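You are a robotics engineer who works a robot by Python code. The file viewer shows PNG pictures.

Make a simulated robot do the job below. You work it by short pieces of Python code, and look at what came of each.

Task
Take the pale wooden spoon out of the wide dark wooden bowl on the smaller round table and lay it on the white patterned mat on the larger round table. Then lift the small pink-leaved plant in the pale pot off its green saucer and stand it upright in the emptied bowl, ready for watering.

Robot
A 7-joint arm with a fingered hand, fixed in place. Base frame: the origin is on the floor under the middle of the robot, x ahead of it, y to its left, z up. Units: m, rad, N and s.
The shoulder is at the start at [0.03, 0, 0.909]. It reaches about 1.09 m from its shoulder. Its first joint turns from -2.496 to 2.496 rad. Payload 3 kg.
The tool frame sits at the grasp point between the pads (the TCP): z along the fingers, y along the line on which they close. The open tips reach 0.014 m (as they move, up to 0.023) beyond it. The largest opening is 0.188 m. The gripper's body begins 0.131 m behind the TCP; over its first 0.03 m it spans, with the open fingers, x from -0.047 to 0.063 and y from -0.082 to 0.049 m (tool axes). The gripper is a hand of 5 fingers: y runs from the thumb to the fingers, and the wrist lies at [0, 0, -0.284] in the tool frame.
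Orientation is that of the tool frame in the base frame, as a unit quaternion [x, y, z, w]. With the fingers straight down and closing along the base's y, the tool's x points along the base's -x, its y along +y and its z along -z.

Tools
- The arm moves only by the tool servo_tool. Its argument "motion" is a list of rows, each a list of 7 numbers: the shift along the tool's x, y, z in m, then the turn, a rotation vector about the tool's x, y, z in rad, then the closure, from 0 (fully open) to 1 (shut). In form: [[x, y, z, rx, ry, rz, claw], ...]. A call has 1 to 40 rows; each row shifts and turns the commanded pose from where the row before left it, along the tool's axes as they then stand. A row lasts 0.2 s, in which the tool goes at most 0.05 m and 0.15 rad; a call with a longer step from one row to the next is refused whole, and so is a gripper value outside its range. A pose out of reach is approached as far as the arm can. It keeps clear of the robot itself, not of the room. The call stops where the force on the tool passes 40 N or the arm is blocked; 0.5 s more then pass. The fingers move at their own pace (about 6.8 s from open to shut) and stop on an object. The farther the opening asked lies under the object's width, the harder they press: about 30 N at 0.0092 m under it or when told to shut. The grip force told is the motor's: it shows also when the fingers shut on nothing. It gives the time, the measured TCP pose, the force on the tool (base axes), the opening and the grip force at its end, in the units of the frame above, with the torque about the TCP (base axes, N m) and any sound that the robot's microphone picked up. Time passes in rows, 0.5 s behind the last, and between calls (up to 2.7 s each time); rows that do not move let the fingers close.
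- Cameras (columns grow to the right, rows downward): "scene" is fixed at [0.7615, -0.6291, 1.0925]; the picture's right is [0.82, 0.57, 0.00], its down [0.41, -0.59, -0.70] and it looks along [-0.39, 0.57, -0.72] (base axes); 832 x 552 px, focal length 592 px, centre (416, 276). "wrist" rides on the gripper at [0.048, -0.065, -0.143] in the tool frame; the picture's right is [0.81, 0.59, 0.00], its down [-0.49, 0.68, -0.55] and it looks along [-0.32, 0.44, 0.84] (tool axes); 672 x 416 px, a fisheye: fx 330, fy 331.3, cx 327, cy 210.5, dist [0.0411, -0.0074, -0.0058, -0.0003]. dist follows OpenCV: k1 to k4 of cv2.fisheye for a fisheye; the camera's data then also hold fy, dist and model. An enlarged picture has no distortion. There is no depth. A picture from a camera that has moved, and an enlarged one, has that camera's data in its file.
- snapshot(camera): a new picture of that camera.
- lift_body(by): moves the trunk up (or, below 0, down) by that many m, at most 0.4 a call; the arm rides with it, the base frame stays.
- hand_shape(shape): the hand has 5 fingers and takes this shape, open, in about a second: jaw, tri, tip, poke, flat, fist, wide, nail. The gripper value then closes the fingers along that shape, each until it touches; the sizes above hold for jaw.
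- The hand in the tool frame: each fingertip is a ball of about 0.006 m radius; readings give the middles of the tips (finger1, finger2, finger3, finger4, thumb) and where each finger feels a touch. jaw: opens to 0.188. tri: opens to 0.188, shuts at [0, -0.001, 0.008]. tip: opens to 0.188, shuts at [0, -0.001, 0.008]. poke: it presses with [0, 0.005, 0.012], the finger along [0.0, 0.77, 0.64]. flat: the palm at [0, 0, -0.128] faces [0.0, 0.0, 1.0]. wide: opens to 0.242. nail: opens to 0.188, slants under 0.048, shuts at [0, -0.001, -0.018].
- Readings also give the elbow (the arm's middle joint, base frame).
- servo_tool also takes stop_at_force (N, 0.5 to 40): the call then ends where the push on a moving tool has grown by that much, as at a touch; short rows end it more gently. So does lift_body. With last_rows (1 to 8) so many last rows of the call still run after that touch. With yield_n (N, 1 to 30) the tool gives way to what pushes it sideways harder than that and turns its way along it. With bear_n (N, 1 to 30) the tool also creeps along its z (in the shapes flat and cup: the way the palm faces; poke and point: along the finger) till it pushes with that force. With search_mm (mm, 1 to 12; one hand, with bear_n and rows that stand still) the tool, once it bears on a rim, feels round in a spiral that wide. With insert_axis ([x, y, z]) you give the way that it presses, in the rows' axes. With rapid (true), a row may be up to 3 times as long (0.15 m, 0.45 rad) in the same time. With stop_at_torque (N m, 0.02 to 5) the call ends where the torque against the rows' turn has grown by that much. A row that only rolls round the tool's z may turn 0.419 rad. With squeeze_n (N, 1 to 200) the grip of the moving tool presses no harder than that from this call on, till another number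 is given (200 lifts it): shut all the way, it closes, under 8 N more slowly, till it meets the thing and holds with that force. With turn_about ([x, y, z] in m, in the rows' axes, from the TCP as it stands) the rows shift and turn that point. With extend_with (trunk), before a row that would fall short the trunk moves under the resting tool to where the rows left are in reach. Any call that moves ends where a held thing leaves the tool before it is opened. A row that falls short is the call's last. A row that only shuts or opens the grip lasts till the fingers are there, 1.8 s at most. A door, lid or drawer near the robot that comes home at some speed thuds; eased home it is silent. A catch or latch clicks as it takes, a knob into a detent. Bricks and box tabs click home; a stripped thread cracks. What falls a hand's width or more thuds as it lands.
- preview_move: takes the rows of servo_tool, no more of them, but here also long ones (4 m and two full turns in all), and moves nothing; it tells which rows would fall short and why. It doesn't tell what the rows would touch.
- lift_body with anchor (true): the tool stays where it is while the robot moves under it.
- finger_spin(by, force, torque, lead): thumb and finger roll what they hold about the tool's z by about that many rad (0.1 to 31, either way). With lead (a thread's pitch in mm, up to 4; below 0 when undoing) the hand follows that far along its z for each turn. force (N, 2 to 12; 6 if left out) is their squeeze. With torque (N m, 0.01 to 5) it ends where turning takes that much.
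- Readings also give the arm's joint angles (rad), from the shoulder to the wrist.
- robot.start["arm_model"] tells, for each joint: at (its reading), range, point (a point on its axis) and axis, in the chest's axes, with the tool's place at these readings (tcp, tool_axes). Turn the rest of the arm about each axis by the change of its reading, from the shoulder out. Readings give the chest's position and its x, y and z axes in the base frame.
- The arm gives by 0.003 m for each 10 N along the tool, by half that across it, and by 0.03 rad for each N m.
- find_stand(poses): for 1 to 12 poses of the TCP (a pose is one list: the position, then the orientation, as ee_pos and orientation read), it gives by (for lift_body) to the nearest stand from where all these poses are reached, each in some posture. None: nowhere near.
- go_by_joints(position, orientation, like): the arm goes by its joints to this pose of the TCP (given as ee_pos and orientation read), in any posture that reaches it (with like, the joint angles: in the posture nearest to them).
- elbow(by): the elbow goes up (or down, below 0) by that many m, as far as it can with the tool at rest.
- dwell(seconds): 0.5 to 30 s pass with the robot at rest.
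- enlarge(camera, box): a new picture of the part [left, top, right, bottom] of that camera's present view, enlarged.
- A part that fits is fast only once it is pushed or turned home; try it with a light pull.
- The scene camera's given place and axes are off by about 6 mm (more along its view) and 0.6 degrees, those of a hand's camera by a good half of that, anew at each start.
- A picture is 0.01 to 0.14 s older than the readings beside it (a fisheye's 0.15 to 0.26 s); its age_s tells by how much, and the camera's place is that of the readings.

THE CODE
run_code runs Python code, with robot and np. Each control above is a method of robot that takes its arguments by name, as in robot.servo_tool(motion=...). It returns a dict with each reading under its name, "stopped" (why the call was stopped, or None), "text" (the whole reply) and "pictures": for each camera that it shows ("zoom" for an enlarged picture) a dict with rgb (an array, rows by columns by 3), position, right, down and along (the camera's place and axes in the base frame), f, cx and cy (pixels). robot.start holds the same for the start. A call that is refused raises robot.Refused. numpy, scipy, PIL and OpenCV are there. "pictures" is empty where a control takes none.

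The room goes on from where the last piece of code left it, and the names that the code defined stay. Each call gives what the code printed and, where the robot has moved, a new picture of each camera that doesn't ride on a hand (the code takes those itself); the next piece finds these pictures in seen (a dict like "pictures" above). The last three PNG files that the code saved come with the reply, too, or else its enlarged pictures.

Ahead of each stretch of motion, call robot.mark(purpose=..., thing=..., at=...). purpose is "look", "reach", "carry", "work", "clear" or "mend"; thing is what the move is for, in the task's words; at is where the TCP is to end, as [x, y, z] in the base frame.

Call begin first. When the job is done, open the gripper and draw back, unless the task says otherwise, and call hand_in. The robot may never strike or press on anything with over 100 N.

Request:
begin()

```text
The code runs in /workdir/runs/start0.
time: 0.0
ee_pos: [0.6266, 0.0807, 0.6404]
orientation: [0.0, 1.0, -0.001, 0.0]
wrist_force: [0.6, 0.5, -0.3]
torque: [-0.01, 0.02, -0.02]
finger_gap: 0.188
finger_force: 0.0
shape: jaw
fingertips: [[0.0942, -0.0307, 0.0086], [0.0594, 0.0812, 0.0083], [-0.0589, 0.0809, 0.0078], [-0.0948, -0.0303, 0.0077], [-0.0002, -0.1006, 0.0083]]
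joint angles: [-0.159, 0.476, 0.016, 0.152, -0.005, 0.368, -1.442]
elbow: [0.4621, 0.0598, 1.081]
trunk travel left (down, up): [-0.017, 0.473]
chest position: [-0.0002, -0.001, 0.9931]
chest axes: [[1.0, -0.0002, 0.0], [0.0002, 1.0, 0.0], [0.0, 0.0, 1.0]]
at 0 s; pictures: scene
```

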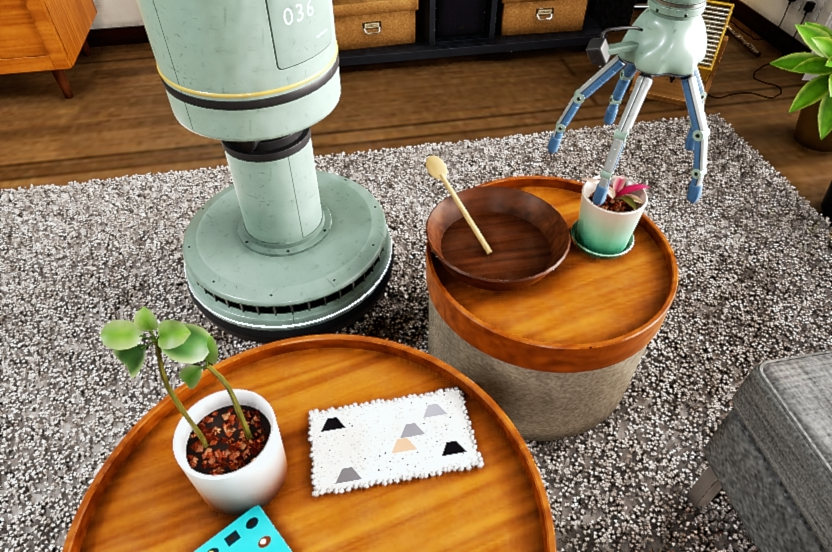

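```python
from PIL import Image
print({k:(v if k!='pictures' else list(v)) for k,v in robot.start.items()})
def cam(p): return {k:v for k,v in p.items() if k!='rgb'}
S0=robot.start['pictures']['scene']; print(cam(S0))
w0=robot.snapshot(camera='wrist')['pictures']['wrist']; print(cam(w0))
Image.fromarray(w0['rgb']).save('w0.png')
z1=robot.enlarge(camera='scene',box=[400,140,600,300])['pictures']['zoom']; print(cam(z1))
Image.fromarray(z1['rgb']).save('z1.png')
z2=robot.enlarge(camera='scene',box=[545,160,685,270])['pictures']['zoom']; print(cam(z2))
Image.fromarray(z2['rgb']).save('z2.png')
```

```text
{'stopped': None, 'text': 'time: 0.0\nee_pos: [0.6266, 0.0807, 0.6404]\norientation: [0.0, 1.0, -0.001, 0.0]\nwrist_force: [0.6, 0.5, -0.3]\ntorque: [-0.01, 0.02, -0.02]\nfinger_gap: 0.188\nfinger_force: 0.0\nshape: jaw\nfingertips: [[0.0942, -0.0307, 0.0086], [0.0594, 0.0812, 0.0083], [-0.0589, 0.0809, 0.0078], [-0.0948, -0.0303, 0.0077], [-0.0002, -0.1006, 0.0083]]\njoint angles: [-0.159, 0.476, 0.016, 0.152, -0.005, 0.368, -1.442]\nelbow: [0.4621, 0.0598, 1.081]\ntrunk travel left (down, up): [-0.017, 0.473]\nchest position: [-0.0002, -0.001, 0.9931]\nchest axes: [[1.0, -0.0002, 0.0], [0.0002, 1.0, 0.0], [0.0, 0.0, 1.0]]', 'time': 0.0, 'ee_pos': [0.6266, 0.0807, 0.6404], 'orientation': [0.0, 1.0, -0.001, 0.0], 'wrist_force': [0.6, 0.5, -0.3], 'torque': [-0.01, 0.02, -0.02], 'finger_gap': 0.188, 'finger_force': 0.0, 'shape': 'jaw', 'fingertips': [[0.0942, -0.0307, 0.0086], [0.0594, 0.0812, 0.0083], [-0.0589, 0.0809, 0.0078], [-0.0948, -0.0303, 0.0077], [-0.0002, -0.1006, 0.0083]], 'joint angles': [-0.159, 0.476, 0.016, 0.152, -0.005, 0.368, -1.442], 'elbow': [0.4621, 0.0598, 1.081], 'trunk travel left (down, up)': [-0.017, 0.473], 'chest position': [-0.0002, -0.001, 0.9931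], 'chest axes': [[1.0, -0.0002, 0.0], [0.0002, 1.0, 0.0], [0.0, 0.0, 1.0]], 'pictures': ['scene', 'wrist'], 'arm_model': {'at': [-0.15848, 0.47682, 0.01658, 0.15132, -0.00541, 0.36861, -1.44234], 'range': [[-2.46091, 2.46091], [-0.41888, 0.64577], [-0.62832, 0.62832], [-0.29671, 0.64577], [-2.86234, 2.86234], [-0.68068, 0.68068], [-3.00197, 3.00197]], 'point': [[0.03, 0.0, -0.085], [0.1063, 0.0122, 0.0889], [0.2249, 0.0301, 0.1059], [0.4611, 0.0601, 0.0852], [0.5149, 0.067, 0.058], [0.6269, 0.0814, -0.0687], [0.6269, 0.0814, -0.1287]], 'axis': [[0.0, 0.0, -1.0], [-0.4735, 2.9624, 0.0], [0.2764, 0.0442, -1.9803], [-0.5016, 3.9684, 0.0185], [0.8865, 0.1141, -0.4484], [-0.3835, 2.9754, -0.0008], [0.0001, -0.0002, -1.0]], 'slides': [False, False, False, False, False, False, False], 'tcp': [0.6269, 0.0814, -0.3525], 'tool_axes': [[-1.0, 0.0003, -0.0001], [0.0003, 1.0, -0.0002], [0.0001, -0.0002, -1.0]]}}
{'position': array([ 0.7615, -0.6291,  1.0925]), 'right': array([0.8246, 0.5657, 0.    ]), 'down': array([ 0.4066, -0.5928, -0.6952]), 'along': array([-0.3932,  0.5733, -0.7188]), 'f': 591.7, 'cx': 416.0, 'cy': 276.0, 'age_s': 0.026}
{'position': array([0.5792, 0.0168, 0.785 ]), 'right': array([-8.080e-01,  5.891e-01, -7.000e-04]), 'down': array([0.4934, 0.6774, 0.5456]), 'along': array([ 0.3219,  0.4405, -0.838 ]), 'f': 330.0, 'cx': 327.0, 'cy': 210.5, 'fy': 331.3, 'dist': array([ 0.0411, -0.0074, -0.0058, -0.0003]), 'model': 'fisheye', 'age_s': 0.207}
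{'position': array([ 0.7615, -0.6291,  1.0925]), 'right': array([0.8246, 0.5657, 0.    ]), 'down': array([ 0.4066, -0.5928, -0.6952]), 'along': array([-0.3932,  0.5733, -0.7188]), 'f': 2041.5, 'cx': 126.2, 'cy': 469.2, 'age_s': 0.026}
{'position': array([ 0.7615, -0.6291,  1.0925]), 'right': array([0.8246, 0.5657, 0.    ]), 'down': array([ 0.4066, -0.5928, -0.6952]), 'along': array([-0.3932,  0.5733, -0.7188]), 'f': 2969.5, 'cx': -582.6, 'cy': 582.1, 'age_s': 0.026}
at 0 s; pictures: w0.png, z1.png, z2.png
```

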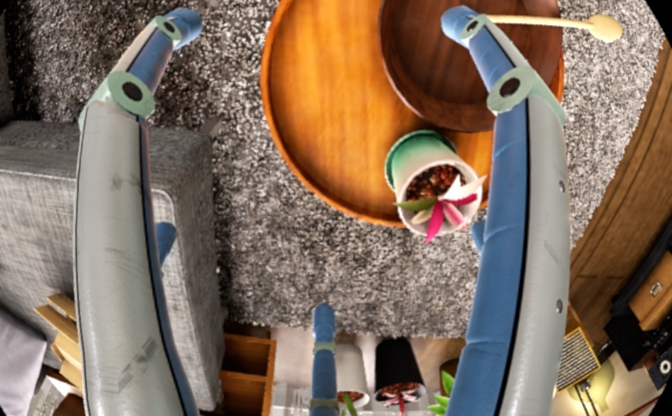

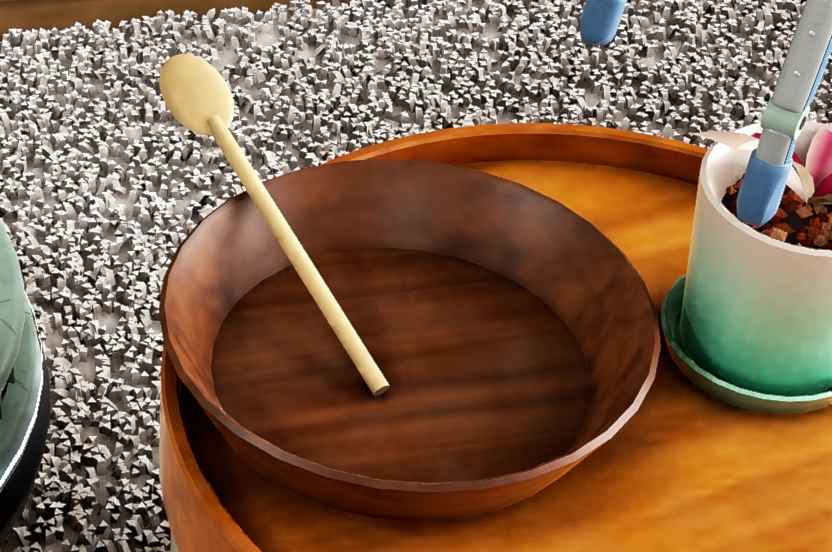

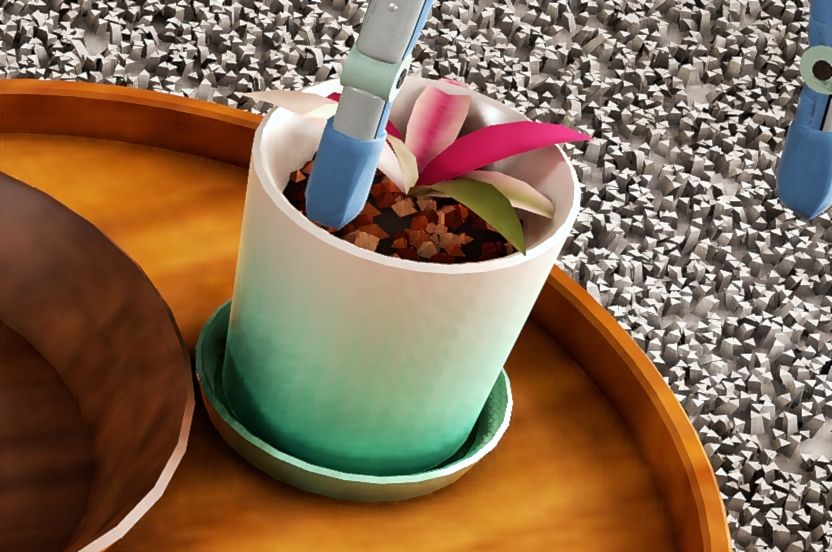

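```python
wz1=robot.enlarge(camera='wrist',box=[470,0,640,105])['pictures']['zoom']; print(cam(wz1))
Image.fromarray(wz1['rgb']).save('wz1.png')
wz2=robot.enlarge(camera='wrist',box=[340,115,550,250])['pictures']['zoom']; print(cam(wz2))
Image.fromarray(wz2['rgb']).save('wz2.png')
wz3=robot.enlarge(camera='wrist',box=[240,0,600,240])['pictures']['zoom']; print(cam(wz3))
Image.fromarray(wz3['rgb']).save('wz3.png')
```

```text
{'position': array([0.5792, 0.0168, 0.785 ]), 'right': array([-8.080e-01,  5.891e-01, -7.000e-04]), 'down': array([0.4934, 0.6774, 0.5456]), 'along': array([ 0.3219,  0.4405, -0.838 ]), 'f': 558.9, 'cx': -265.1, 'cy': 747.0, 'age_s': 0.207}
{'position': array([0.5792, 0.0168, 0.785 ]), 'right': array([-8.080e-01,  5.891e-01, -7.000e-04]), 'down': array([0.4934, 0.6774, 0.5456]), 'along': array([ 0.3219,  0.4405, -0.838 ]), 'f': 873.5, 'cx': -34.5, 'cy': 425.8, 'age_s': 0.207}
{'position': array([0.5792, 0.0168, 0.785 ]), 'right': array([-8.080e-01,  5.891e-01, -7.000e-04]), 'down': array([0.4934, 0.6774, 0.5456]), 'along': array([ 0.3219,  0.4405, -0.838 ]), 'f': 424.2, 'cx': 130.4, 'cy': 519.7, 'age_s': 0.207}
at 0 s; pictures: wz1.png, wz2.png, wz3.png
```

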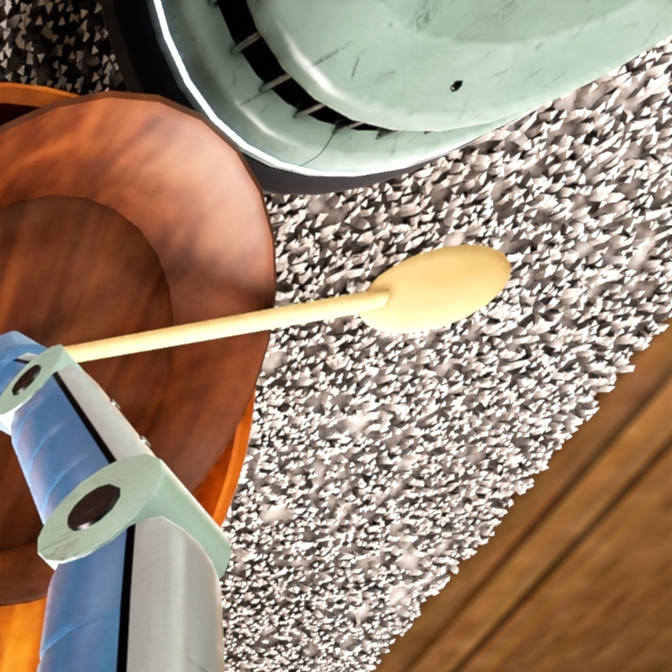

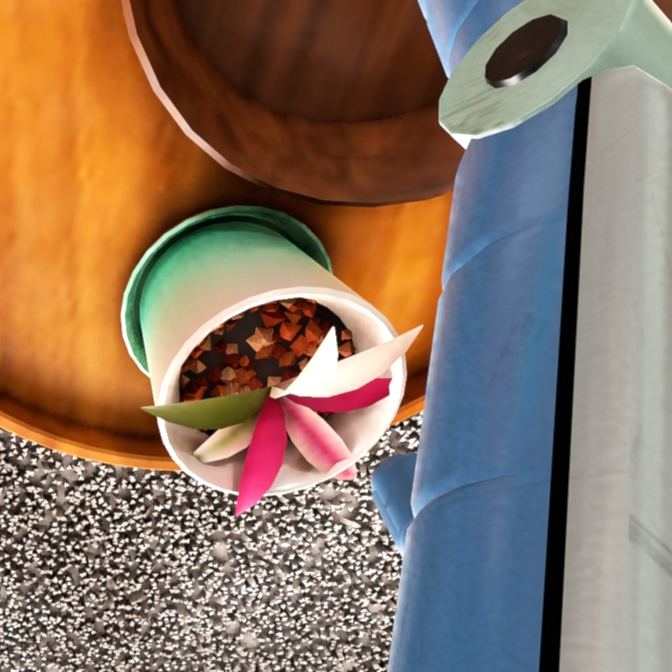

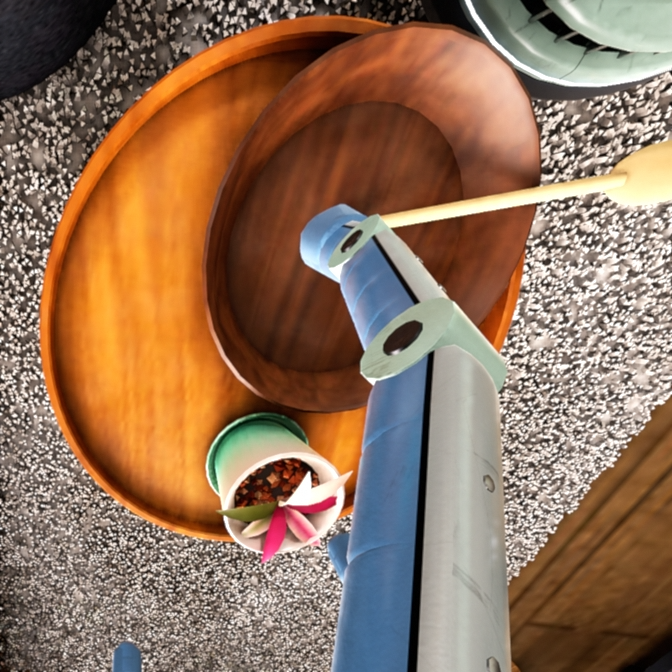

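```python
from scipy.optimize import least_squares
from scipy.spatial.transform import Rotation as Rot
import cv2
def ray(c,u,v):
    if c.get('model')=='fisheye':
        K=np.array([[c['f'],0,c['cx']],[0,c['fy'],c['cy']],[0,0,1]])
        x,y=cv2.fisheye.undistortPoints(np.array([[[u,v]]],float),K,np.array(c['dist']))[0,0]
    else:
        x=(u-c['cx'])/c['f']; y=(v-c['cy'])/c['f']
    d=np.array(c['along'])+x*np.array(c['right'])+y*np.array(c['down'])
    return np.array(c['position']),d/np.linalg.norm(d)
def proj(c,P):
    P=np.atleast_2d(P)-c['position']
    X=np.stack([P@c['right'],P@c['down'],P@c['along']],1)
    if c.get('model')=='fisheye':
        K=np.array([[c['f'],0,c['cx']],[0,c['fy'],c['cy']],[0,0,1]])
        return cv2.fisheye.projectPoints(X[None],np.zeros(3),np.zeros(3),K,np.array(c['dist']))[0][0]
    return np.stack([c['cx']+c['f']*X[:,0]/X[:,2],c['cy']+c['f']*X[:,1]/X[:,2]],1)
def tri(*obs):
    A=np.zeros((3,3));b=np.zeros(3);rs=[ray(*o) for o in obs]
    for o,d in rs:
        M=np.eye(3)-np.outer(d,d);A+=M;b+=M@o
    P=np.linalg.solve(A,b)
    return P,[float(np.linalg.norm(np.cross(P-o,d))) for o,d in rs]
def onz(c,u,v,z):
    o,d=ray(c,u,v);return o+d*(z-o[2])/d[2]
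np.set_printoptions(precision=4,suppress=True)
print('spoon tip',tri((z1,174,57),(wz1,510,265)))
print('junction',tri((z1,214,119),(wz1,388,297)))
print('pink',tri((z2,592,138),(wz2,236,516)))
print('green',tri((z2,524,254),(wz2,140,408)))
print('pale',tri((z2,243,95),(wz2,423,325)))
print('stem',tri((z2,410,192),(wz2,274,393)))
def fitc(obs,x0):
    def res(p):
        r=[]
        for c,pts in obs:
            for u,v in pts:
                P=onz(c,u,v,p[2]); r.append(np.hypot(P[0]-p[0],P[1]-p[1])-p[3])
        return r
    s=least_squares(res,x0);return s.x,np.abs(s.fun).max()
bowl_rim=[(z1,[(161,305),(180,246),(250,190),(330,163),(400,160),(480,172),(560,205),(625,255),(659,330),(645,400),(590,450),(510,483),(420,491),(330,477),(250,443),(190,385)]),
 (wz3,[(204,260),(220,187),(260,112),(325,53),(400,25),(450,27),(500,60),(535,115),(541,165),(525,245),(495,305),(340,411),(290,407),(240,378),(212,325)])]
print('bowl rim',fitc(bowl_rim,[.45,0,.45,.12]))
bowl_bot=[(z1,[(213,355),(235,305),(285,267),(350,248),(420,250),(490,270),(550,310),(585,360),(591,400),(222,400)]),
 (wz3,[(228,260),(245,200),(290,140),(340,108),(385,101),(430,122),(457,165),(462,195),(232,305),(260,350),(310,371),(350,368)])]
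print('bowl bot',fitc(bowl_bot,[.45,0,.4,.1]))
pot_rim=[(z2,[(252,150),(262,185),(295,225),(350,256),(420,272),(490,269),(545,249),(575,215),(580,185),(565,150),(500,103),(420,76),(275,108)]),
 (wz2,[(158,410),(168,372),(200,328),(250,297),(300,286),(350,293),(390,325),(406,370),(398,415),(365,460),(320,486),(270,496),(215,490),(175,462)])]
print('pot rim',fitc(pot_rim,[.55,.15,.5,.05]))
sau=[(z2,[(195,360),(205,325),(228,300),(205,398),(250,445),(310,474),(380,484),(445,477),(492,448),(512,405),(505,370)]),
 (wz2,[(121,315),(130,277),(160,238),(200,214),(245,205),(290,215),(320,243),(331,270),(128,350),(145,375)])]
print('saucer rim',fitc(sau,[.55,.15,.42,.06]))
tab=[(S0,[(426,262),(440,300),(480,328),(550,349),(610,344),(655,315),(678,270),(668,237),(580,182),(535,176),(490,181)]),
 (wz3,[(40,315),(52,240),(90,160),(150,90),(220,42),(290,18),(350,17),(50,390),(85,465),(140,515),(205,539),(523,270),(512,340)])]
print('table rim',fitc(tab,[.55,.05,.45,.2]))
```

```text
spoon tip (array([0.2168, 0.2158, 0.3994]), [0.0013858293776376292, 0.0013858293776377645])
junction (array([0.2537, 0.2027, 0.3786]), [0.0010188351249779217, 0.0010188351249780239])
pink (array([0.6291, 0.3176, 0.4399]), [0.00537853385387861, 0.0053785338538785985])
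green (array([0.6341, 0.2286, 0.4485]), [0.005440776475278034, 0.005440776475278306])
pale (array([0.5128, 0.2794, 0.43  ]), [0.004318711164835348, 0.004318711164835294])
stem (array([0.5819, 0.28  , 0.4172]), [0.00576826473133668, 0.005768264731336314])
bowl rim (array([0.4227, 0.1396, 0.3599, 0.1339]), np.float64(0.004390424206607874))
bowl bot (array([0.4213, 0.1425, 0.3126, 0.1063]), np.float64(0.004477163606568607))
pot rim (array([0.5806, 0.2828, 0.423 , 0.0586]), np.float64(0.006555947518556253))
saucer rim (array([0.6011, 0.1414, 0.451 , 0.0577]), np.float64(0.03970720596188791))
table rim (array([0.5147, 0.1763, 0.3302, 0.2331]), np.float64(0.014804482402385133))
at 0 s; pictures: none, as the robot has not moved
```

```python
z3=robot.enlarge(camera='scene',box=[290,370,500,510])['pictures']['zoom']; print(cam(z3))
Image.fromarray(z3['rgb']).save('z3.png')
z4=robot.enlarge(camera='scene',box=[385,145,555,260])['pictures']['zoom']; print(cam(z4))
Image.fromarray(z4['rgb']).save('z4.png')
z5=robot.enlarge(camera='scene',box=[40,190,586,552])['pictures']['zoom']; print(cam(z5))
Image.fromarray(z5['rgb']).save('z5.png')
```

```text
{'position': array([ 0.7615, -0.6291,  1.0925]), 'right': array([0.8246, 0.5657, 0.    ]), 'down': array([ 0.4066, -0.5928, -0.6952]), 'along': array([-0.3932,  0.5733, -0.7188]), 'f': 2333.2, 'cx': 498.8, 'cy': -370.6, 'age_s': 0.026}
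{'position': array([ 0.7615, -0.6291,  1.0925]), 'right': array([0.8246, 0.5657, 0.    ]), 'down': array([ 0.4066, -0.5928, -0.6952]), 'along': array([-0.3932,  0.5733, -0.7188]), 'f': 2840.4, 'cx': 156.8, 'cy': 628.8, 'age_s': 0.026}
{'position': array([ 0.7615, -0.6291,  1.0925]), 'right': array([0.8246, 0.5657, 0.    ]), 'down': array([ 0.4066, -0.5928, -0.6952]), 'along': array([-0.3932,  0.5733, -0.7188]), 'f': 901.7, 'cx': 573.0, 'cy': 131.4, 'age_s': 0.026}
at 0 s; pictures: z3.png, z4.png, z5.png
```

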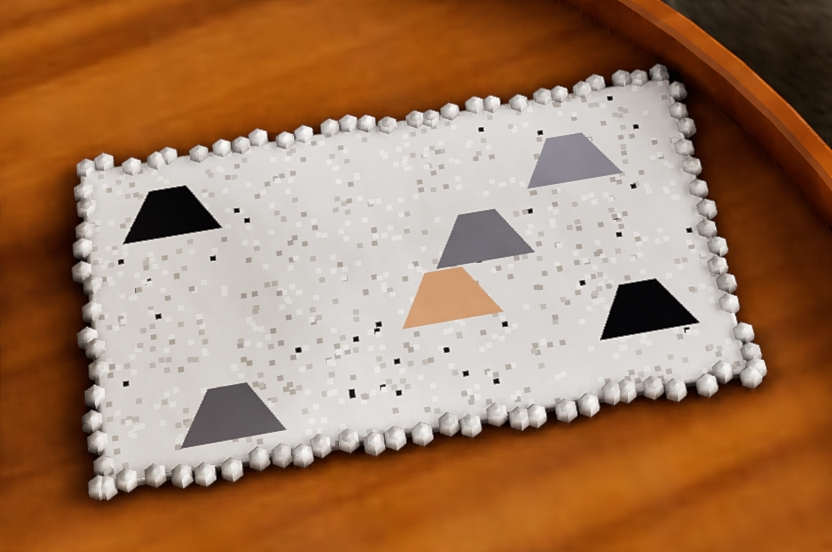

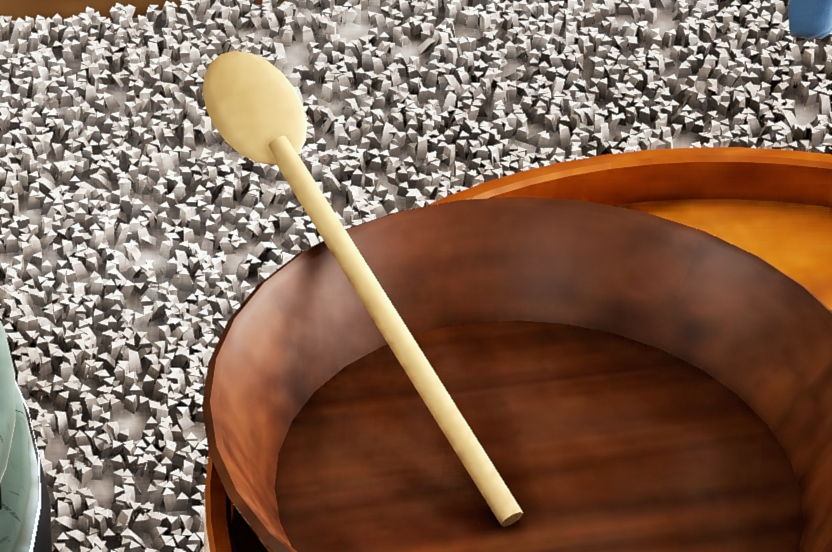

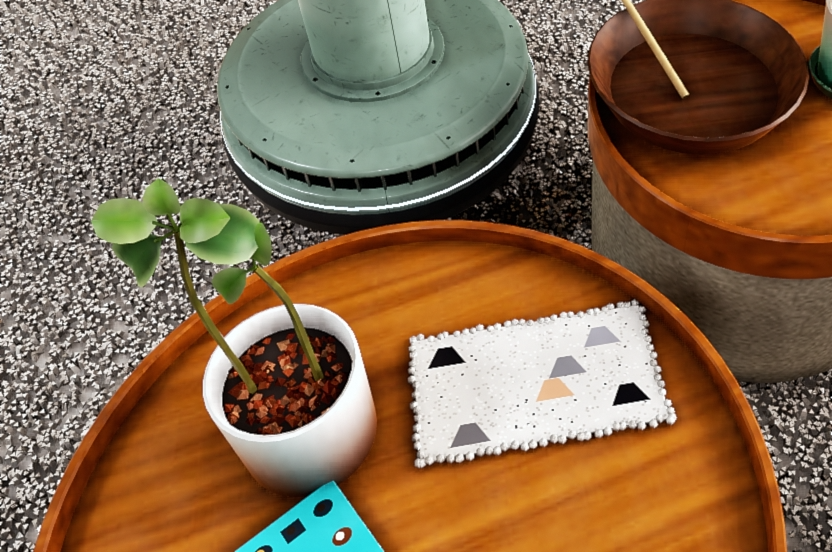

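```python
from PIL import ImageDraw
st=robot.start
def pose(r): return np.array(r['ee_pos']),Rot.from_quat(r['orientation'])
def tips(r):
    p,R=pose(r); return p+R.apply(np.array(r['fingertips']))
def overlay(c,pts,name,rad=3,col=(255,0,0),im=None):
    im=im or Image.fromarray(c['rgb']).copy(); d=ImageDraw.Draw(im)
    for u,v in proj(c,np.array(pts)): d.ellipse([u-rad,v-rad,u+rad,v+rad],outline=col)
    if name: im.save(name)
    return im
z6=robot.enlarge(camera='scene',box=[535,100,715,220])['pictures']['zoom']
overlay(z6,tips(st),'o1.png',rad=18); print(proj(z6,tips(st)))
overlay(w0,tips(st),'o2.png',rad=10)
for z in (0.312,0.317,0.322): print(onz(z4,512,519,z))
for z in (0.35,0.4,0.45):
    print(z,[onz(z3,u,v,z) for u,v in [(85,168),(660,73),(754,375),(100,489)]])
am=st['arm_model']
def fk(q,chest=np.array(st['chest position'])):
    R=Rot.identity(); t=np.zeros(3); pts=[]
    for i in range(7):
        a=np.array(am['axis'][i]);p=np.array(am['point'][i])
        pts.append(R.apply(p)+t+chest)
        Ri=Rot.from_rotvec(a*(q[i]-am['at'][i])); ti=p-Ri.apply(p)
        t=R.apply(ti)+t; R=R*Ri
    return R.apply(am['tcp'])+t+chest, R*Rot.from_matrix(np.array(am['tool_axes']).T), np.array(pts)
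print(fk(st['joint angles'])[0])
for P in ([0.33,0.17,0.355],[0.5,-0.2,0.41],[0.58,0.28,0.39],[0.42,0.14,0.39]):
    print(P,robot.find_stand(poses=[P+[0,1,0,0]])['text'])
```

```text
[[110.2965 220.2816]
 [362.7729  89.6295]
 [740.961  208.3125]
 [754.2984 441.5288]
 [321.8581 453.2413]]
[0.4166 0.1232 0.312 ]
[0.4188 0.1184 0.317 ]
[0.421  0.1136 0.322 ]
0.35 [array([ 0.3852, -0.3453,  0.35  ]), array([ 0.5356, -0.1931,  0.35  ]), array([ 0.6249, -0.2774,  0.35  ]), array([ 0.4688, -0.4324,  0.35  ])]
0.4 [array([ 0.4106, -0.3644,  0.4   ]), array([ 0.5508, -0.2225,  0.4   ]), array([ 0.6341, -0.3011,  0.4   ]), array([ 0.4885, -0.4457,  0.4   ])]
0.45 [array([ 0.4359, -0.3835,  0.45  ]), array([ 0.566 , -0.2518,  0.45  ]), array([ 0.6433, -0.3247,  0.45  ]), array([ 0.5082, -0.4589,  0.45  ])]
[0.627  0.0813 0.6414]
[0.33, 0.17, 0.355] by: 0.0
[0.5, -0.2, 0.41] by: 0.0
[0.58, 0.28, 0.39] by: None
[0.42, 0.14, 0.39] by: 0.0
at 0 s; pictures: scene, o1.png, o2.png
```

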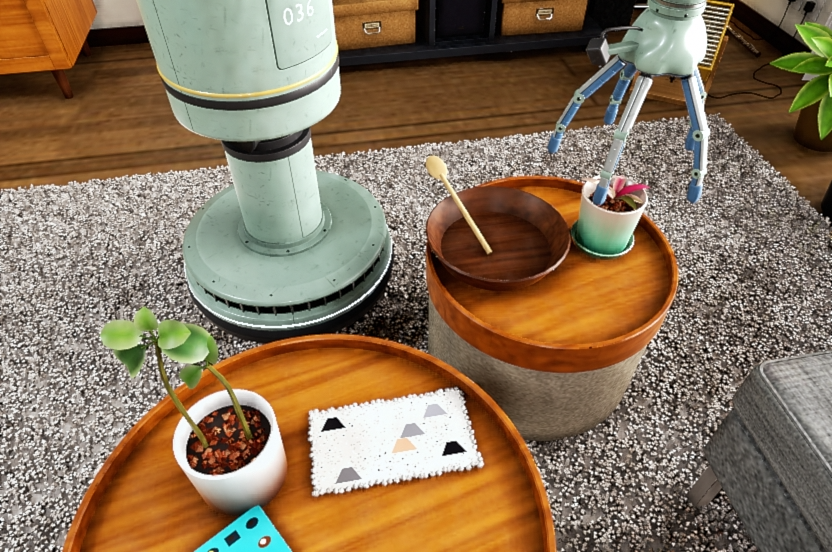

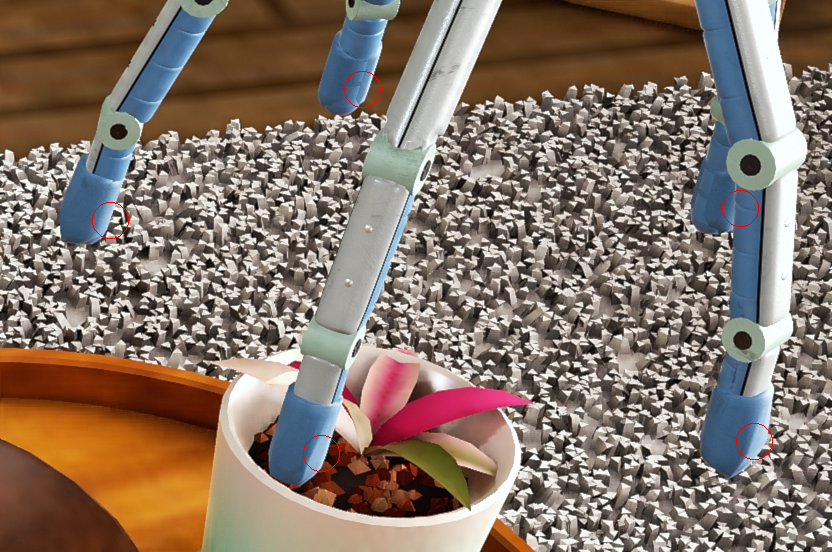

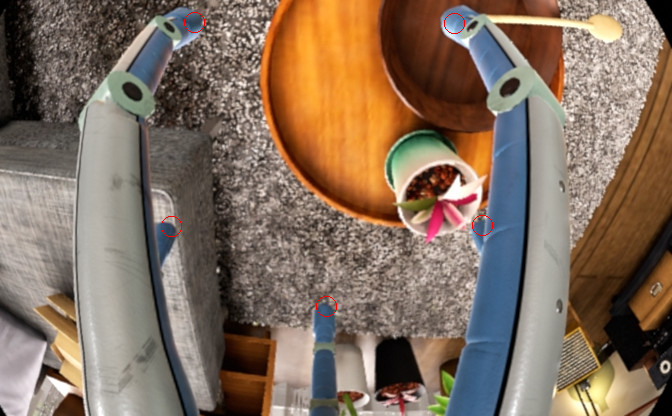

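```python
Rd=Rot.from_quat([0,1,0,0])
def ori(yaw,lean=0,leandir=0):
    # tool turned about base z by yaw, then its fingers leaned toward base direction leandir
    ax=np.array([np.sin(leandir),-np.cos(leandir),0])
    return Rot.from_rotvec(ax*lean)*Rot.from_rotvec([0,0,yaw])*Rd
print(ori(0,0.3,0).apply([0,0,1]))
ld=np.arctan2(0.28,0.55)
for z in (0.37,0.39,0.42,0.48):
    print(z,[(l,robot.find_stand(poses=[[0.585,0.285,z]+list(ori(ld,np.radians(l),ld).as_quat())])['text']) for l in (0,3,6,10,15,20,30)])
ims=[]
FT=[]
for (u,v) in [(186,25),(457,25),(323,316)]:
    c=robot.enlarge(camera='wrist',box=[u-35,max(0,v-35),u+35,v+35])['pictures']['zoom'];FT.append(c)
    ims.append(overlay(c,tips(st),None,rad=int(0.006/0.17*c['f'])));print(c['rgb'].shape,c['f'],proj(c,tips(st)))
for i,im in enumerate(ims): im.save(f'ft{i}.png')
```

```text
[ 0.2955  0.     -0.9553]
0.37 [(0, 'by: None'), (3, 'by: None'), (6, 'by: None'), (10, 'by: None'), (15, 'by: None'), (20, 'by: None'), (30, 'by: None')]
0.39 [(0, 'by: None'), (3, 'by: None'), (6, 'by: None'), (10, 'by: None'), (15, 'by: None'), (20, 'by: None'), (30, 'by: None')]
0.42 [(0, 'by: None'), (3, 'by: None'), (6, 'by: None'), (10, 'by: None'), (15, 'by: 0.0'), (20, 'by: 0.0'), (30, 'by: 0.0')]
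0.48 [(0, 'by: None'), (3, 'by: None'), (6, 'by: 0.0'), (10, 'by: 0.0'), (15, 'by: 0.0'), (20, 'by: 0.0'), (30, 'by: 0.0')]
(672, 672, 3) 2077.5 [[2340.6176  326.4974]
 [2458.0548 1791.41  ]
 [1402.4814 2312.7715]
 [ 357.9379 1802.5631]
 [ 426.6258  309.4863]]
(672, 672, 3) 2161.1 [[  290.387    310.6763]
 [  412.55    1834.5379]
 [ -685.5004  2376.8794]
 [-1772.0771  1846.1398]
 [-1700.6252   292.9806]]
(672, 672, 3) 2506.8 [[ 1494.8428 -2148.3455]
 [ 1636.5475  -380.7196]
 [  362.8477   248.3774]
 [ -897.543   -367.2618]
 [ -814.6613 -2168.8718]]
at 0 s; pictures: scene, ft0.png, ft1.png, ft2.png
```

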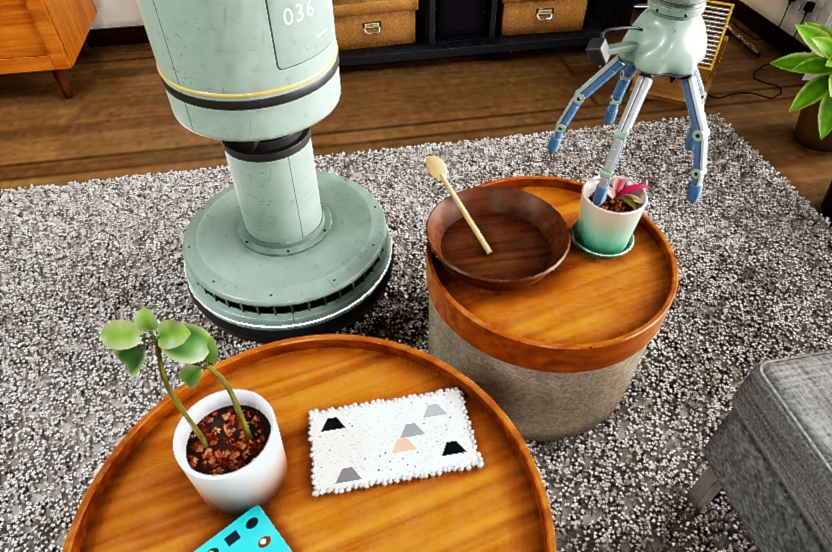

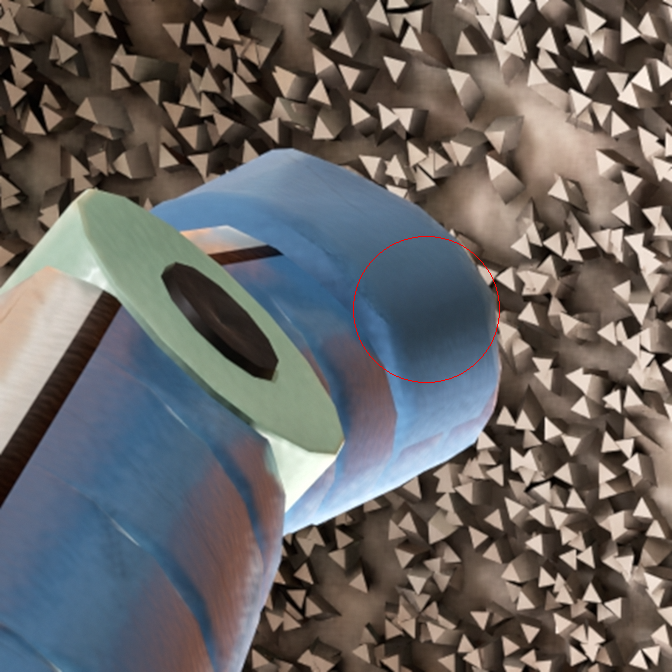

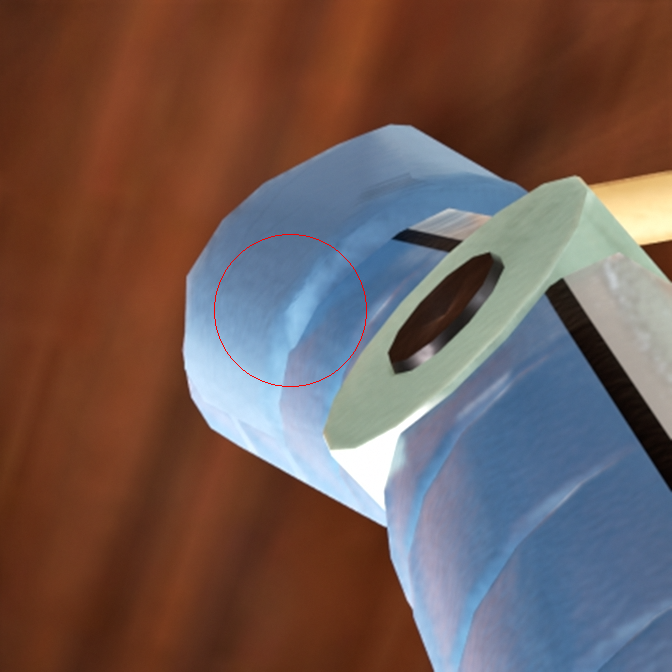

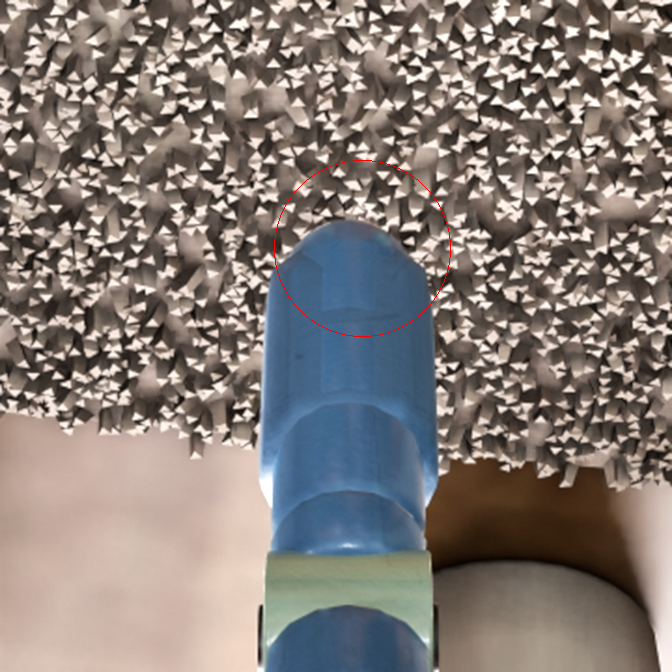

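```python
import time
t0=time.time()
def reach(P,R): return robot.find_stand(poses=[list(map(float,P))+list(map(float,R.as_quat()))])['by']
u=np.array([np.cos(ld),np.sin(ld),0])
print('pot radial dist',np.hypot(0.585-0.03,0.285))
for z in (0.36,0.38,0.40):
    out=[]
    for l in (0,10,20,30,40,50,60,75,90):
        lo,hi=0.45,0.85
        best=None
        for r in np.arange(0.70,0.44,-0.01):
            if reach(np.array([0.03,0,z])+r*u,ori(ld,np.radians(l),ld)) is not None: best=round(r,3);break
        out.append((l,best))
    print(z,out,time.time()-t0)
```

```text
pot radial dist 0.6238990302925626
0.36 [(0, np.float64(0.47)), (10, np.float64(0.52)), (20, np.float64(0.55)), (30, np.float64(0.53)), (40, None), (50, None), (60, None), (75, None), (90, None)] 31.408345937728882
0.38 [(0, np.float64(0.5)), (10, np.float64(0.55)), (20, np.float64(0.59)), (30, np.float64(0.59)), (40, None), (50, None), (60, None), (75, None), (90, None)] 61.037641286849976
0.4 [(0, np.float64(0.53)), (10, np.float64(0.58)), (20, np.float64(0.61)), (30, np.float64(0.63)), (40, np.float64(0.61)), (50, None), (60, None), (75, None), (90, None)] 84.94230484962463
at 0 s; pictures: scene
```

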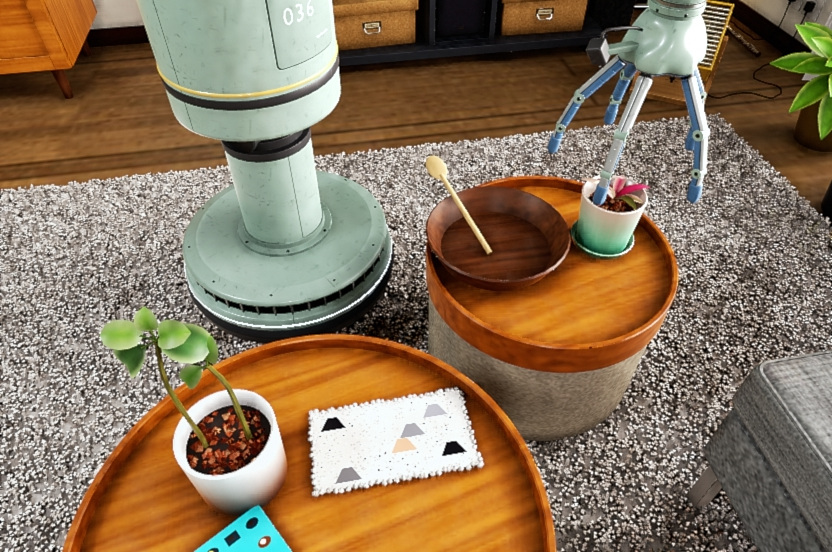

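```python
p0,R0=pose(st)
def row(pa,Ra,pb,Rb,c): return list(map(float,Ra.inv().apply(np.array(pb)-pa)))+list(map(float,(Ra.inv()*Rb).as_rotvec()))+[float(c)]
def prev(ws,p=None,R=None):
    p=p0 if p is None else p; R=R0 if R is None else R; rows=[]
    for pb,Rb in ws:
        rows.append(row(p,R,pb,Rb,0)); p,R=np.array(pb),Rb
    return robot.preview_move(motion=rows)
for l,z in [(0,0.4),(10,0.4),(15,0.4),(20,0.4),(20,0.39),(25,0.39)]:
    Rg=ori(ld,np.radians(l),ld)
    print(l,z,prev([([0.57,0.275,0.52],Rg),([0.58,0.282,z],Rg)])['text'])
for l in (10,15,20,25,30):
    print(l,[reach([0.425,0.142,z],ori(0.35,np.radians(l),0.35)) for z in (0.39,0.42,0.48)])
lo=np.array([r[0] for r in am['range']]);hi=np.array([r[1] for r in am['range']])
def ik(P,R,q0=None,dz=0):
    q0=np.array(am['at']) if q0 is None else q0
    def res(q):
        p,Rr,_=fk(q); return np.r_[p+[0,0,dz]-P,0.3*(Rr*R.inv()).as_rotvec(),0.002*(q-q0)]
    s=least_squares(res,np.clip(q0,lo+1e-4,hi-1e-4),bounds=(lo,hi)); return s.x,np.linalg.norm(s.fun[:6])
for l,z in [(0,0.4),(10,0.4),(15,0.4),(20,0.4),(20,0.39),(25,0.39)]:
    print(l,z,ik(np.array([0.58,0.282,z]),ori(ld,np.radians(l),ld)),ik(np.array([0.58,0.282,z]),ori(ld,np.radians(l),ld),dz=-0.017)[1])
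for l in (10,15,20,25,30): print(l,ik(np.array([0.425,0.142,0.39]),ori(0.35,np.radians(l),0.35),dz=-0.017))
```

```text
0 0.4 would fall short: row 2 (row 2: joint 2 at its end (1 is at the shoulder); short by 0.094 m and 0.0 rad; no clear posture reaches the last pose from here; it does with the tool turned by [0.244, -0.471, 0.0] rad about the base axes; with extend_with the robot looks for a place from which the rows are in reach)
fingertips at the last pose, as now bent (base frame): [[0.51, 0.212, 0.393], [0.491, 0.329, 0.393], [0.596, 0.382, 0.393], [0.679, 0.299, 0.393], [0.626, 0.194, 0.393]]
10 0.4 would fall short: row 2 (row 2: joint 2 at its end (1 is at the shoulder); short by 0.031 m and 0.0 rad; no clear posture reaches the last pose from here; it does with the tool turned by [0.122, -0.227, 0.0] rad about the base axes; with extend_with the robot looks for a place from which the rows are in reach)
fingertips at the last pose, as now bent (base frame): [[0.512, 0.214, 0.376], [0.493, 0.33, 0.383], [0.597, 0.382, 0.404], [0.679, 0.298, 0.41], [0.627, 0.195, 0.393]]
15 0.4 would fall short: row 2 (row 2: joint 2 at its end (1 is at the shoulder); short by 0.013 m and 0.0 rad; no clear posture reaches the last pose from here; it does with the tool turned by [0.244, -0.087, 0.052] rad about the base axes; with extend_with the robot looks for a place from which the rows are in reach)
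fingertips at the last pose, as now bent (base frame): [[0.515, 0.215, 0.369], [0.495, 0.33, 0.378], [0.596, 0.382, 0.409], [0.678, 0.298, 0.418], [0.628, 0.195, 0.393]]
20 0.4 every row is in reach
fingertips at the last pose, as now bent (base frame): [[0.517, 0.216, 0.361], [0.497, 0.331, 0.373], [0.596, 0.382, 0.414], [0.676, 0.297, 0.426], [0.628, 0.195, 0.393]]
20 0.39 would fall short: row 2 (row 2: joint 2 at its end (1 is at the shoulder); short by 0.01 m and 0.0 rad; no clear posture reaches the last pose from here; with extend_with the robot looks for a place from which the rows are in reach)
fingertips at the last pose, as now bent (base frame): [[0.517, 0.216, 0.351], [0.497, 0.331, 0.363], [0.596, 0.382, 0.404], [0.676, 0.297, 0.416], [0.628, 0.195, 0.383]]
25 0.39 would fall short: row 2 (row 2: joint 2 at its end (1 is at the shoulder); short by 0.003 m and 0.0 rad; no clear posture reaches the last pose from here; with extend_with the robot looks for a place from which the rows are in reach)
fingertips at the last pose, as now bent (base frame): [[0.521, 0.218, 0.344], [0.499, 0.333, 0.359], [0.594, 0.381, 0.409], [0.674, 0.296, 0.424], [0.629, 0.195, 0.384]]
10 [0.0, 0.0, 0.0]
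15 [0.0, 0.0, 0.0]
20 [0.0, 0.0, 0.0]
25 [0.0, 0.0, 0.0]
30 [0.0, 0.0, 0.0]
0 0.4 (array([-0.4797,  0.6458,  0.0019,  0.0516,  0.0015,  0.2917, -1.5662]), np.float64(0.0787129278594182)) 0.06775046766802738
10 0.4 (array([-0.4798,  0.6458,  0.0016,  0.0765,  0.    ,  0.2201, -1.5647]), np.float64(0.05744495317298347)) 0.044687196032333856
15 0.4 (array([-0.4798,  0.6458,  0.0014,  0.0917, -0.0013,  0.1789, -1.5632]), np.float64(0.04998677797488155)) 0.03621589986364479
20 0.4 (array([-0.48  ,  0.6458,  0.0012,  0.1084, -0.0037,  0.1346, -1.5606]), np.float64(0.045350821272953874)) 0.03062858440684672
20 0.39 (array([-0.4799,  0.6458,  0.0011,  0.1128, -0.0038,  0.1287, -1.5604]), np.float64(0.05415604695049052)) 0.03924765722362254
25 0.39 (array([-0.4806,  0.6458,  0.0012,  0.1292, -0.0074,  0.0851, -1.5564]), np.float64(0.05312734636420455)) 0.03760001507000936
10 (array([-0.3592,  0.6376,  0.0013,  0.2614, -0.047 ,  0.0029, -1.5168]), np.float64(9.85484395671987e-06))
15 (array([-0.351 ,  0.6458,  0.0007,  0.2771, -0.0031, -0.0551, -1.5678]), np.float64(0.0004334636647165862))
20 (array([-0.3475,  0.6458, -0.0009,  0.2957,  0.0015, -0.1032, -1.5731]), np.float64(0.01153180447329149))
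25 (array([-0.3466,  0.6458, -0.0014,  0.3102,  0.0016, -0.1433, -1.5732]), np.float64(0.02453206461935431))
30 (array([-0.3458,  0.6458, -0.0018,  0.3217,  0.0016, -0.1776, -1.5733]), np.float64(0.03883495127420522))
at 0 s; pictures: scene
```

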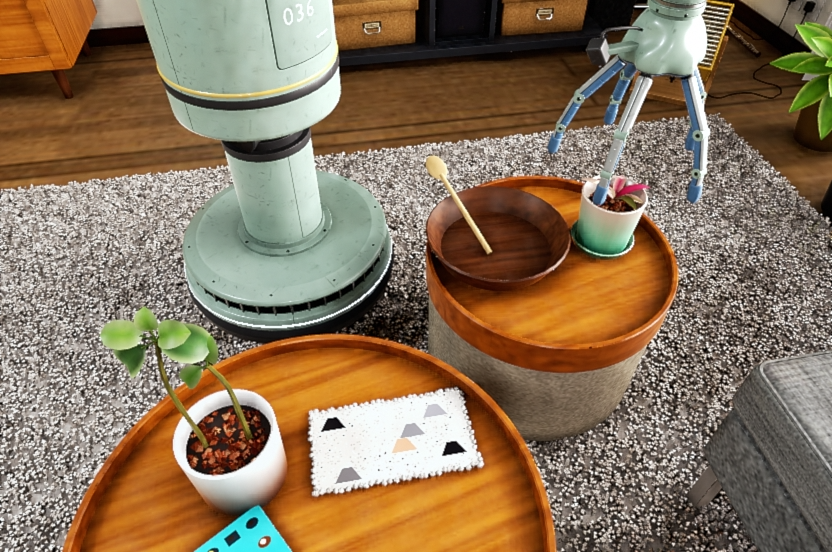

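```python
def adj(c,x):
    # x: shift (3) and turn (3) in the camera's own axes
    M=np.stack([c['right'],c['down'],c['along']],1); M2=M@Rot.from_rotvec(x[3:]).as_matrix()
    d=dict(c); d['position']=np.array(c['position'])+M@x[:3]; d['right'],d['down'],d['along']=M2.T; return d
def isscene(c): return np.allclose(c['position'],S0['position'],atol=1e-3)
CAL=np.zeros(12)
def A(c,x=None):
    x=CAL if x is None else x
    return adj(c,x[:6] if isscene(c) else x[6:12])
T0=tips(st)
known=[(z6,T0[0],84,222,.0015),(z6,T0[1],340,93,.0015),(z6,T0[2],714,211,.0015),(z6,T0[3],729,448,.0015),(z6,T0[4],294,459,.0015),
       (FT[0],T0[4],410,315,.0015),(FT[1],T0[0],274,315,.0015),(FT[2],T0[2],350,285,.002)]
matches={'stip':[(z4,226,52),(wz1,510,265)],'sjun':[(z4,279,141),(wz1,388,297)],'pink':[(z2,592,138),(wz2,236,516)],'green':[(z2,524,254),(wz2,140,408)],'pale':[(z2,243,95),(wz2,423,325)],'stem':[(z2,410,192),(wz2,274,393)]}
circles={'bowl_rim':[bowl_rim,[.4227,.1396,.36,.134]],'bowl_bot':[bowl_bot,[.42,.14,.3126,.106]],'pot_rim':[pot_rim,[.58,.283,.423,.0586]],'sau':[sau,[.58,.283,.32,.062]]}
def bundle():
    global CAL,C
    names=list(circles)
    def res(x):
        r=list(x[:3]/[.005,.005,.008])+list(x[3:6]/.008)+list(x[6:9]/.003)+list(x[9:12]/.005)
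        for c,P,u_,v_,s in known:
            o,d=ray(A(c,x),u_,v_); r+=list(np.cross(P-o,d)/s)
        for k,ob in matches.items():
            ob2=[(A(c,x),a,b) for c,a,b in ob]; P,_=tri(*ob2)
            for o_ in ob2:
                o,d=ray(*o_); r+=list(np.cross(P-o,d)/.001)
        for i,n in enumerate(names):
            p=x[12+4*i:16+4*i]
            for c,pts in circles[n][0]:
                cc=A(c,x)
                for a,b in pts:
                    P=onz(cc,a,b,p[2]); r.append((np.hypot(P[0]-p[0],P[1]-p[1])-p[3])/.002)
        return np.array(r)
    s=least_squares(res,np.r_[CAL,np.concatenate([circles[n][1] for n in names])],loss='soft_l1',x_scale=0.01)
    CAL=s.x[:12]; print('cal',CAL,'cost',s.cost,'max',np.abs(s.fun).max())
    C={n:s.x[12+4*i:16+4*i] for i,n in enumerate(names)}
    for n in names: print(n,C[n])
    for k,ob in matches.items():
        C[k],e=tri(*[(A(c),a,b) for c,a,b in ob]); print(k,C[k],np.array(e))
bundle()
def plane(c,a,b):
    o,d1=ray(A(c),*a);_,d2=ray(A(c),*b);n=np.cross(d1,d2);return o,n/np.linalg.norm(n)
def hit(c,uv,pl):
    o,d=ray(A(c),*uv);return o+d*((pl[0]-o)@pl[1])/(d@pl[1])
pl=plane(wz1,(75,353),(380,299))
E=hit(z4,(512,519),pl);J=hit(z4,(281,147),pl);print(E,J,np.linalg.norm(J-E),np.linalg.norm(C['stip']-E))
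sd=(J-E)/np.linalg.norm(J-E);print(sd,np.degrees(np.arcsin(sd[2])),np.degrees(np.arctan2(sd[1],sd[0])))
```

```text
cal [ 0.0035 -0.0016 -0.0001 -0.0005  0.0042  0.0006  0.0009 -0.001   0.0019
  0.0039 -0.0008 -0.0008] cost 9.548577327585 max 1.1859509917248323
bowl_rim [0.4284 0.137  0.3671 0.1321]
bowl_bot [0.4284 0.1369 0.3263 0.1026]
pot_rim [0.5843 0.2766 0.4307 0.0575]
sau [0.585  0.2745 0.3326 0.0592]
stip [0.235  0.2046 0.4165] [0.0006 0.0006]
sjun [0.2682 0.1934 0.3934] [0.0006 0.0006]
pink [0.632  0.3211 0.4375] [0. 0.]
green [0.6368 0.2297 0.4485] [0.0003 0.0003]
pale [0.5183 0.2714 0.4392] [0.0004 0.0004]
stem [0.5851 0.2784 0.4199] [0.0005 0.0005]
[0.4306 0.1117 0.33  ] [0.2702 0.1926 0.391 ] 0.1897481227227761 0.23314808494293301
[-0.8454  0.4264  0.3216] 18.757897526929842 153.23482984135018
at 0 s; pictures: none, as the robot has not moved
```

```python
from scipy.spatial.transform import Slerp
from scipy.interpolate import BPoly
last=st
def show(r):
    print({k:r[k] for k in r if k not in('pictures','text','chest axes','elbow')})
def path_rows(ctrl,Rb,n,c,r=None,rot_span=(0,1),ease=True):
    # Bezier path from the present pose through control points, eased at both ends
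    p,R=pose(r or last); pts=np.array([p]+[np.array(x,float) for x in ctrl])
    B=BPoly(pts[:,None,:],[0,1]); sl=Slerp([0,1],Rot.concatenate([R,Rb])); rows=[];P=[]
    for i in range(1,n+1):
        t=i/n; s=0.5-0.5*np.cos(np.pi*t) if ease else t
        k=np.clip((s-rot_span[0])/(rot_span[1]-rot_span[0]),0,1)
        pb=B(s);Rn=sl(k); rows.append(row(p,R,pb,Rn,c(t) if callable(c) else c)); p,R=pb,Rn;P.append(pb)
    return rows,np.array(P)
def go(rows,**k):
    global last
    last=robot.servo_tool(motion=rows,**k); show(last); return last
def spoon_ori(sd,pitch_rel,roll):
    y=np.cross([0,0,-1],sd);y/=np.linalg.norm(y);z=np.cross(sd,y)
    Rs=Rot.from_matrix(np.stack([sd,y,z],1))
    return Rs*Rot.from_rotvec([np.radians(roll),0,0])*Rot.from_rotvec([0,-np.radians(pitch_rel),0])
Rg=spoon_ori(sd,7,6); print(Rg.as_matrix().T)
hd=np.radians(196);print('at mat',spoon_ori(np.array([np.cos(hd),np.sin(hd),0]),7,6).as_matrix().T)
G=E+0.088*sd-Rg.apply([0,0.006,0.006]); Pre=G-Rg.apply([0,0,0.06]); print(G,Pre)
print(prev([(Pre+[0,0,0.017],Rg),(G+[0,0,0.017],Rg)])['text'])
robot.mark(purpose='reach',thing='pale wooden spoon',at=[float(v) for v in G])
last=robot.lift_body(by=-0.017); show(last)
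rows,P=path_rows([Pre-Rg.apply([0,0,0.13]),Pre],Rg,24,0.74)
pv=robot.preview_move(motion=rows);print(pv['text'])
if pv['text'].startswith('every'):
    go(rows)
    w1=robot.snapshot(camera='wrist')['pictures']['wrist'];Image.fromarray(w1['rgb']).save('w1.png')
```

```text
[[-0.8797  0.4294  0.2044]
 [ 0.4179  0.9031 -0.099 ]
 [-0.2271 -0.0017 -0.9739]]
at mat [[-0.9506 -0.2858 -0.1212]
 [-0.2741  0.956  -0.1045]
 [ 0.1457 -0.0661 -0.9871]]
[0.3551 0.1438 0.3648] [0.3687 0.1439 0.4232]
every row is in reach
fingertips at the last pose, as now bent (base frame): [[0.257, 0.158, 0.397], [0.336, 0.243, 0.379], [0.439, 0.193, 0.355], [0.424, 0.076, 0.358], [0.312, 0.055, 0.384]]
{'stopped': None, 'time': 0.9, 'ee_pos': [0.628, 0.081, 0.6241], 'orientation': [0.0, 1.0, -0.001, 0.0], 'wrist_force': [-0.1, -0.6, 0.0], 'torque': [0.01, 0.0, -0.02], 'finger_gap': 0.188, 'finger_force': 0.2, 'shape': 'jaw', 'fingertips': [[0.0942, -0.0307, 0.0086], [0.0594, 0.0812, 0.0083], [-0.0589, 0.0809, 0.0078], [-0.0948, -0.0303, 0.0077], [-0.0002, -0.1006, 0.0083]], 'joint angles': [-0.159, 0.478, 0.017, 0.15, -0.005, 0.368, -1.443], 'trunk travel left (down, up)': [0.0, 0.49], 'chest position': [-0.0004, -0.0002, 0.9785]}
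every row is in reach
fingertips at the last pose, as now bent (base frame): [[0.269, 0.158, 0.438], [0.348, 0.243, 0.42], [0.452, 0.193, 0.396], [0.436, 0.076, 0.399], [0.324, 0.055, 0.425]]
{'stopped': None, 'time': 6.2, 'ee_pos': [0.3696, 0.1452, 0.4227], 'orientation': [0.217, 0.969, -0.027, -0.111], 'wrist_force': [-0.8, -0.1, -0.5], 'torque': [-0.01, -0.03, 0.0], 'finger_gap': 0.0505, 'finger_force': 0.0, 'shape': 'jaw', 'fingertips': [[0.0292, -0.0094, 0.0072], [0.0177, 0.0255, 0.0071], [-0.0178, 0.0251, 0.0079], [-0.0291, -0.0093, 0.0072], [0.0004, -0.0308, 0.0071]], 'joint angles': [-0.339, 0.543, 0.0, 0.319, 0.162, 0.152, -0.944], "joints allow a turn about the tool's z of": [4.363, -2.618], 'trunk travel left (down, up)': [0.0, 0.49], 'chest position': [-0.0004, -0.0003, 0.9786]}
at 6 s; pictures: scene, w1.png
```

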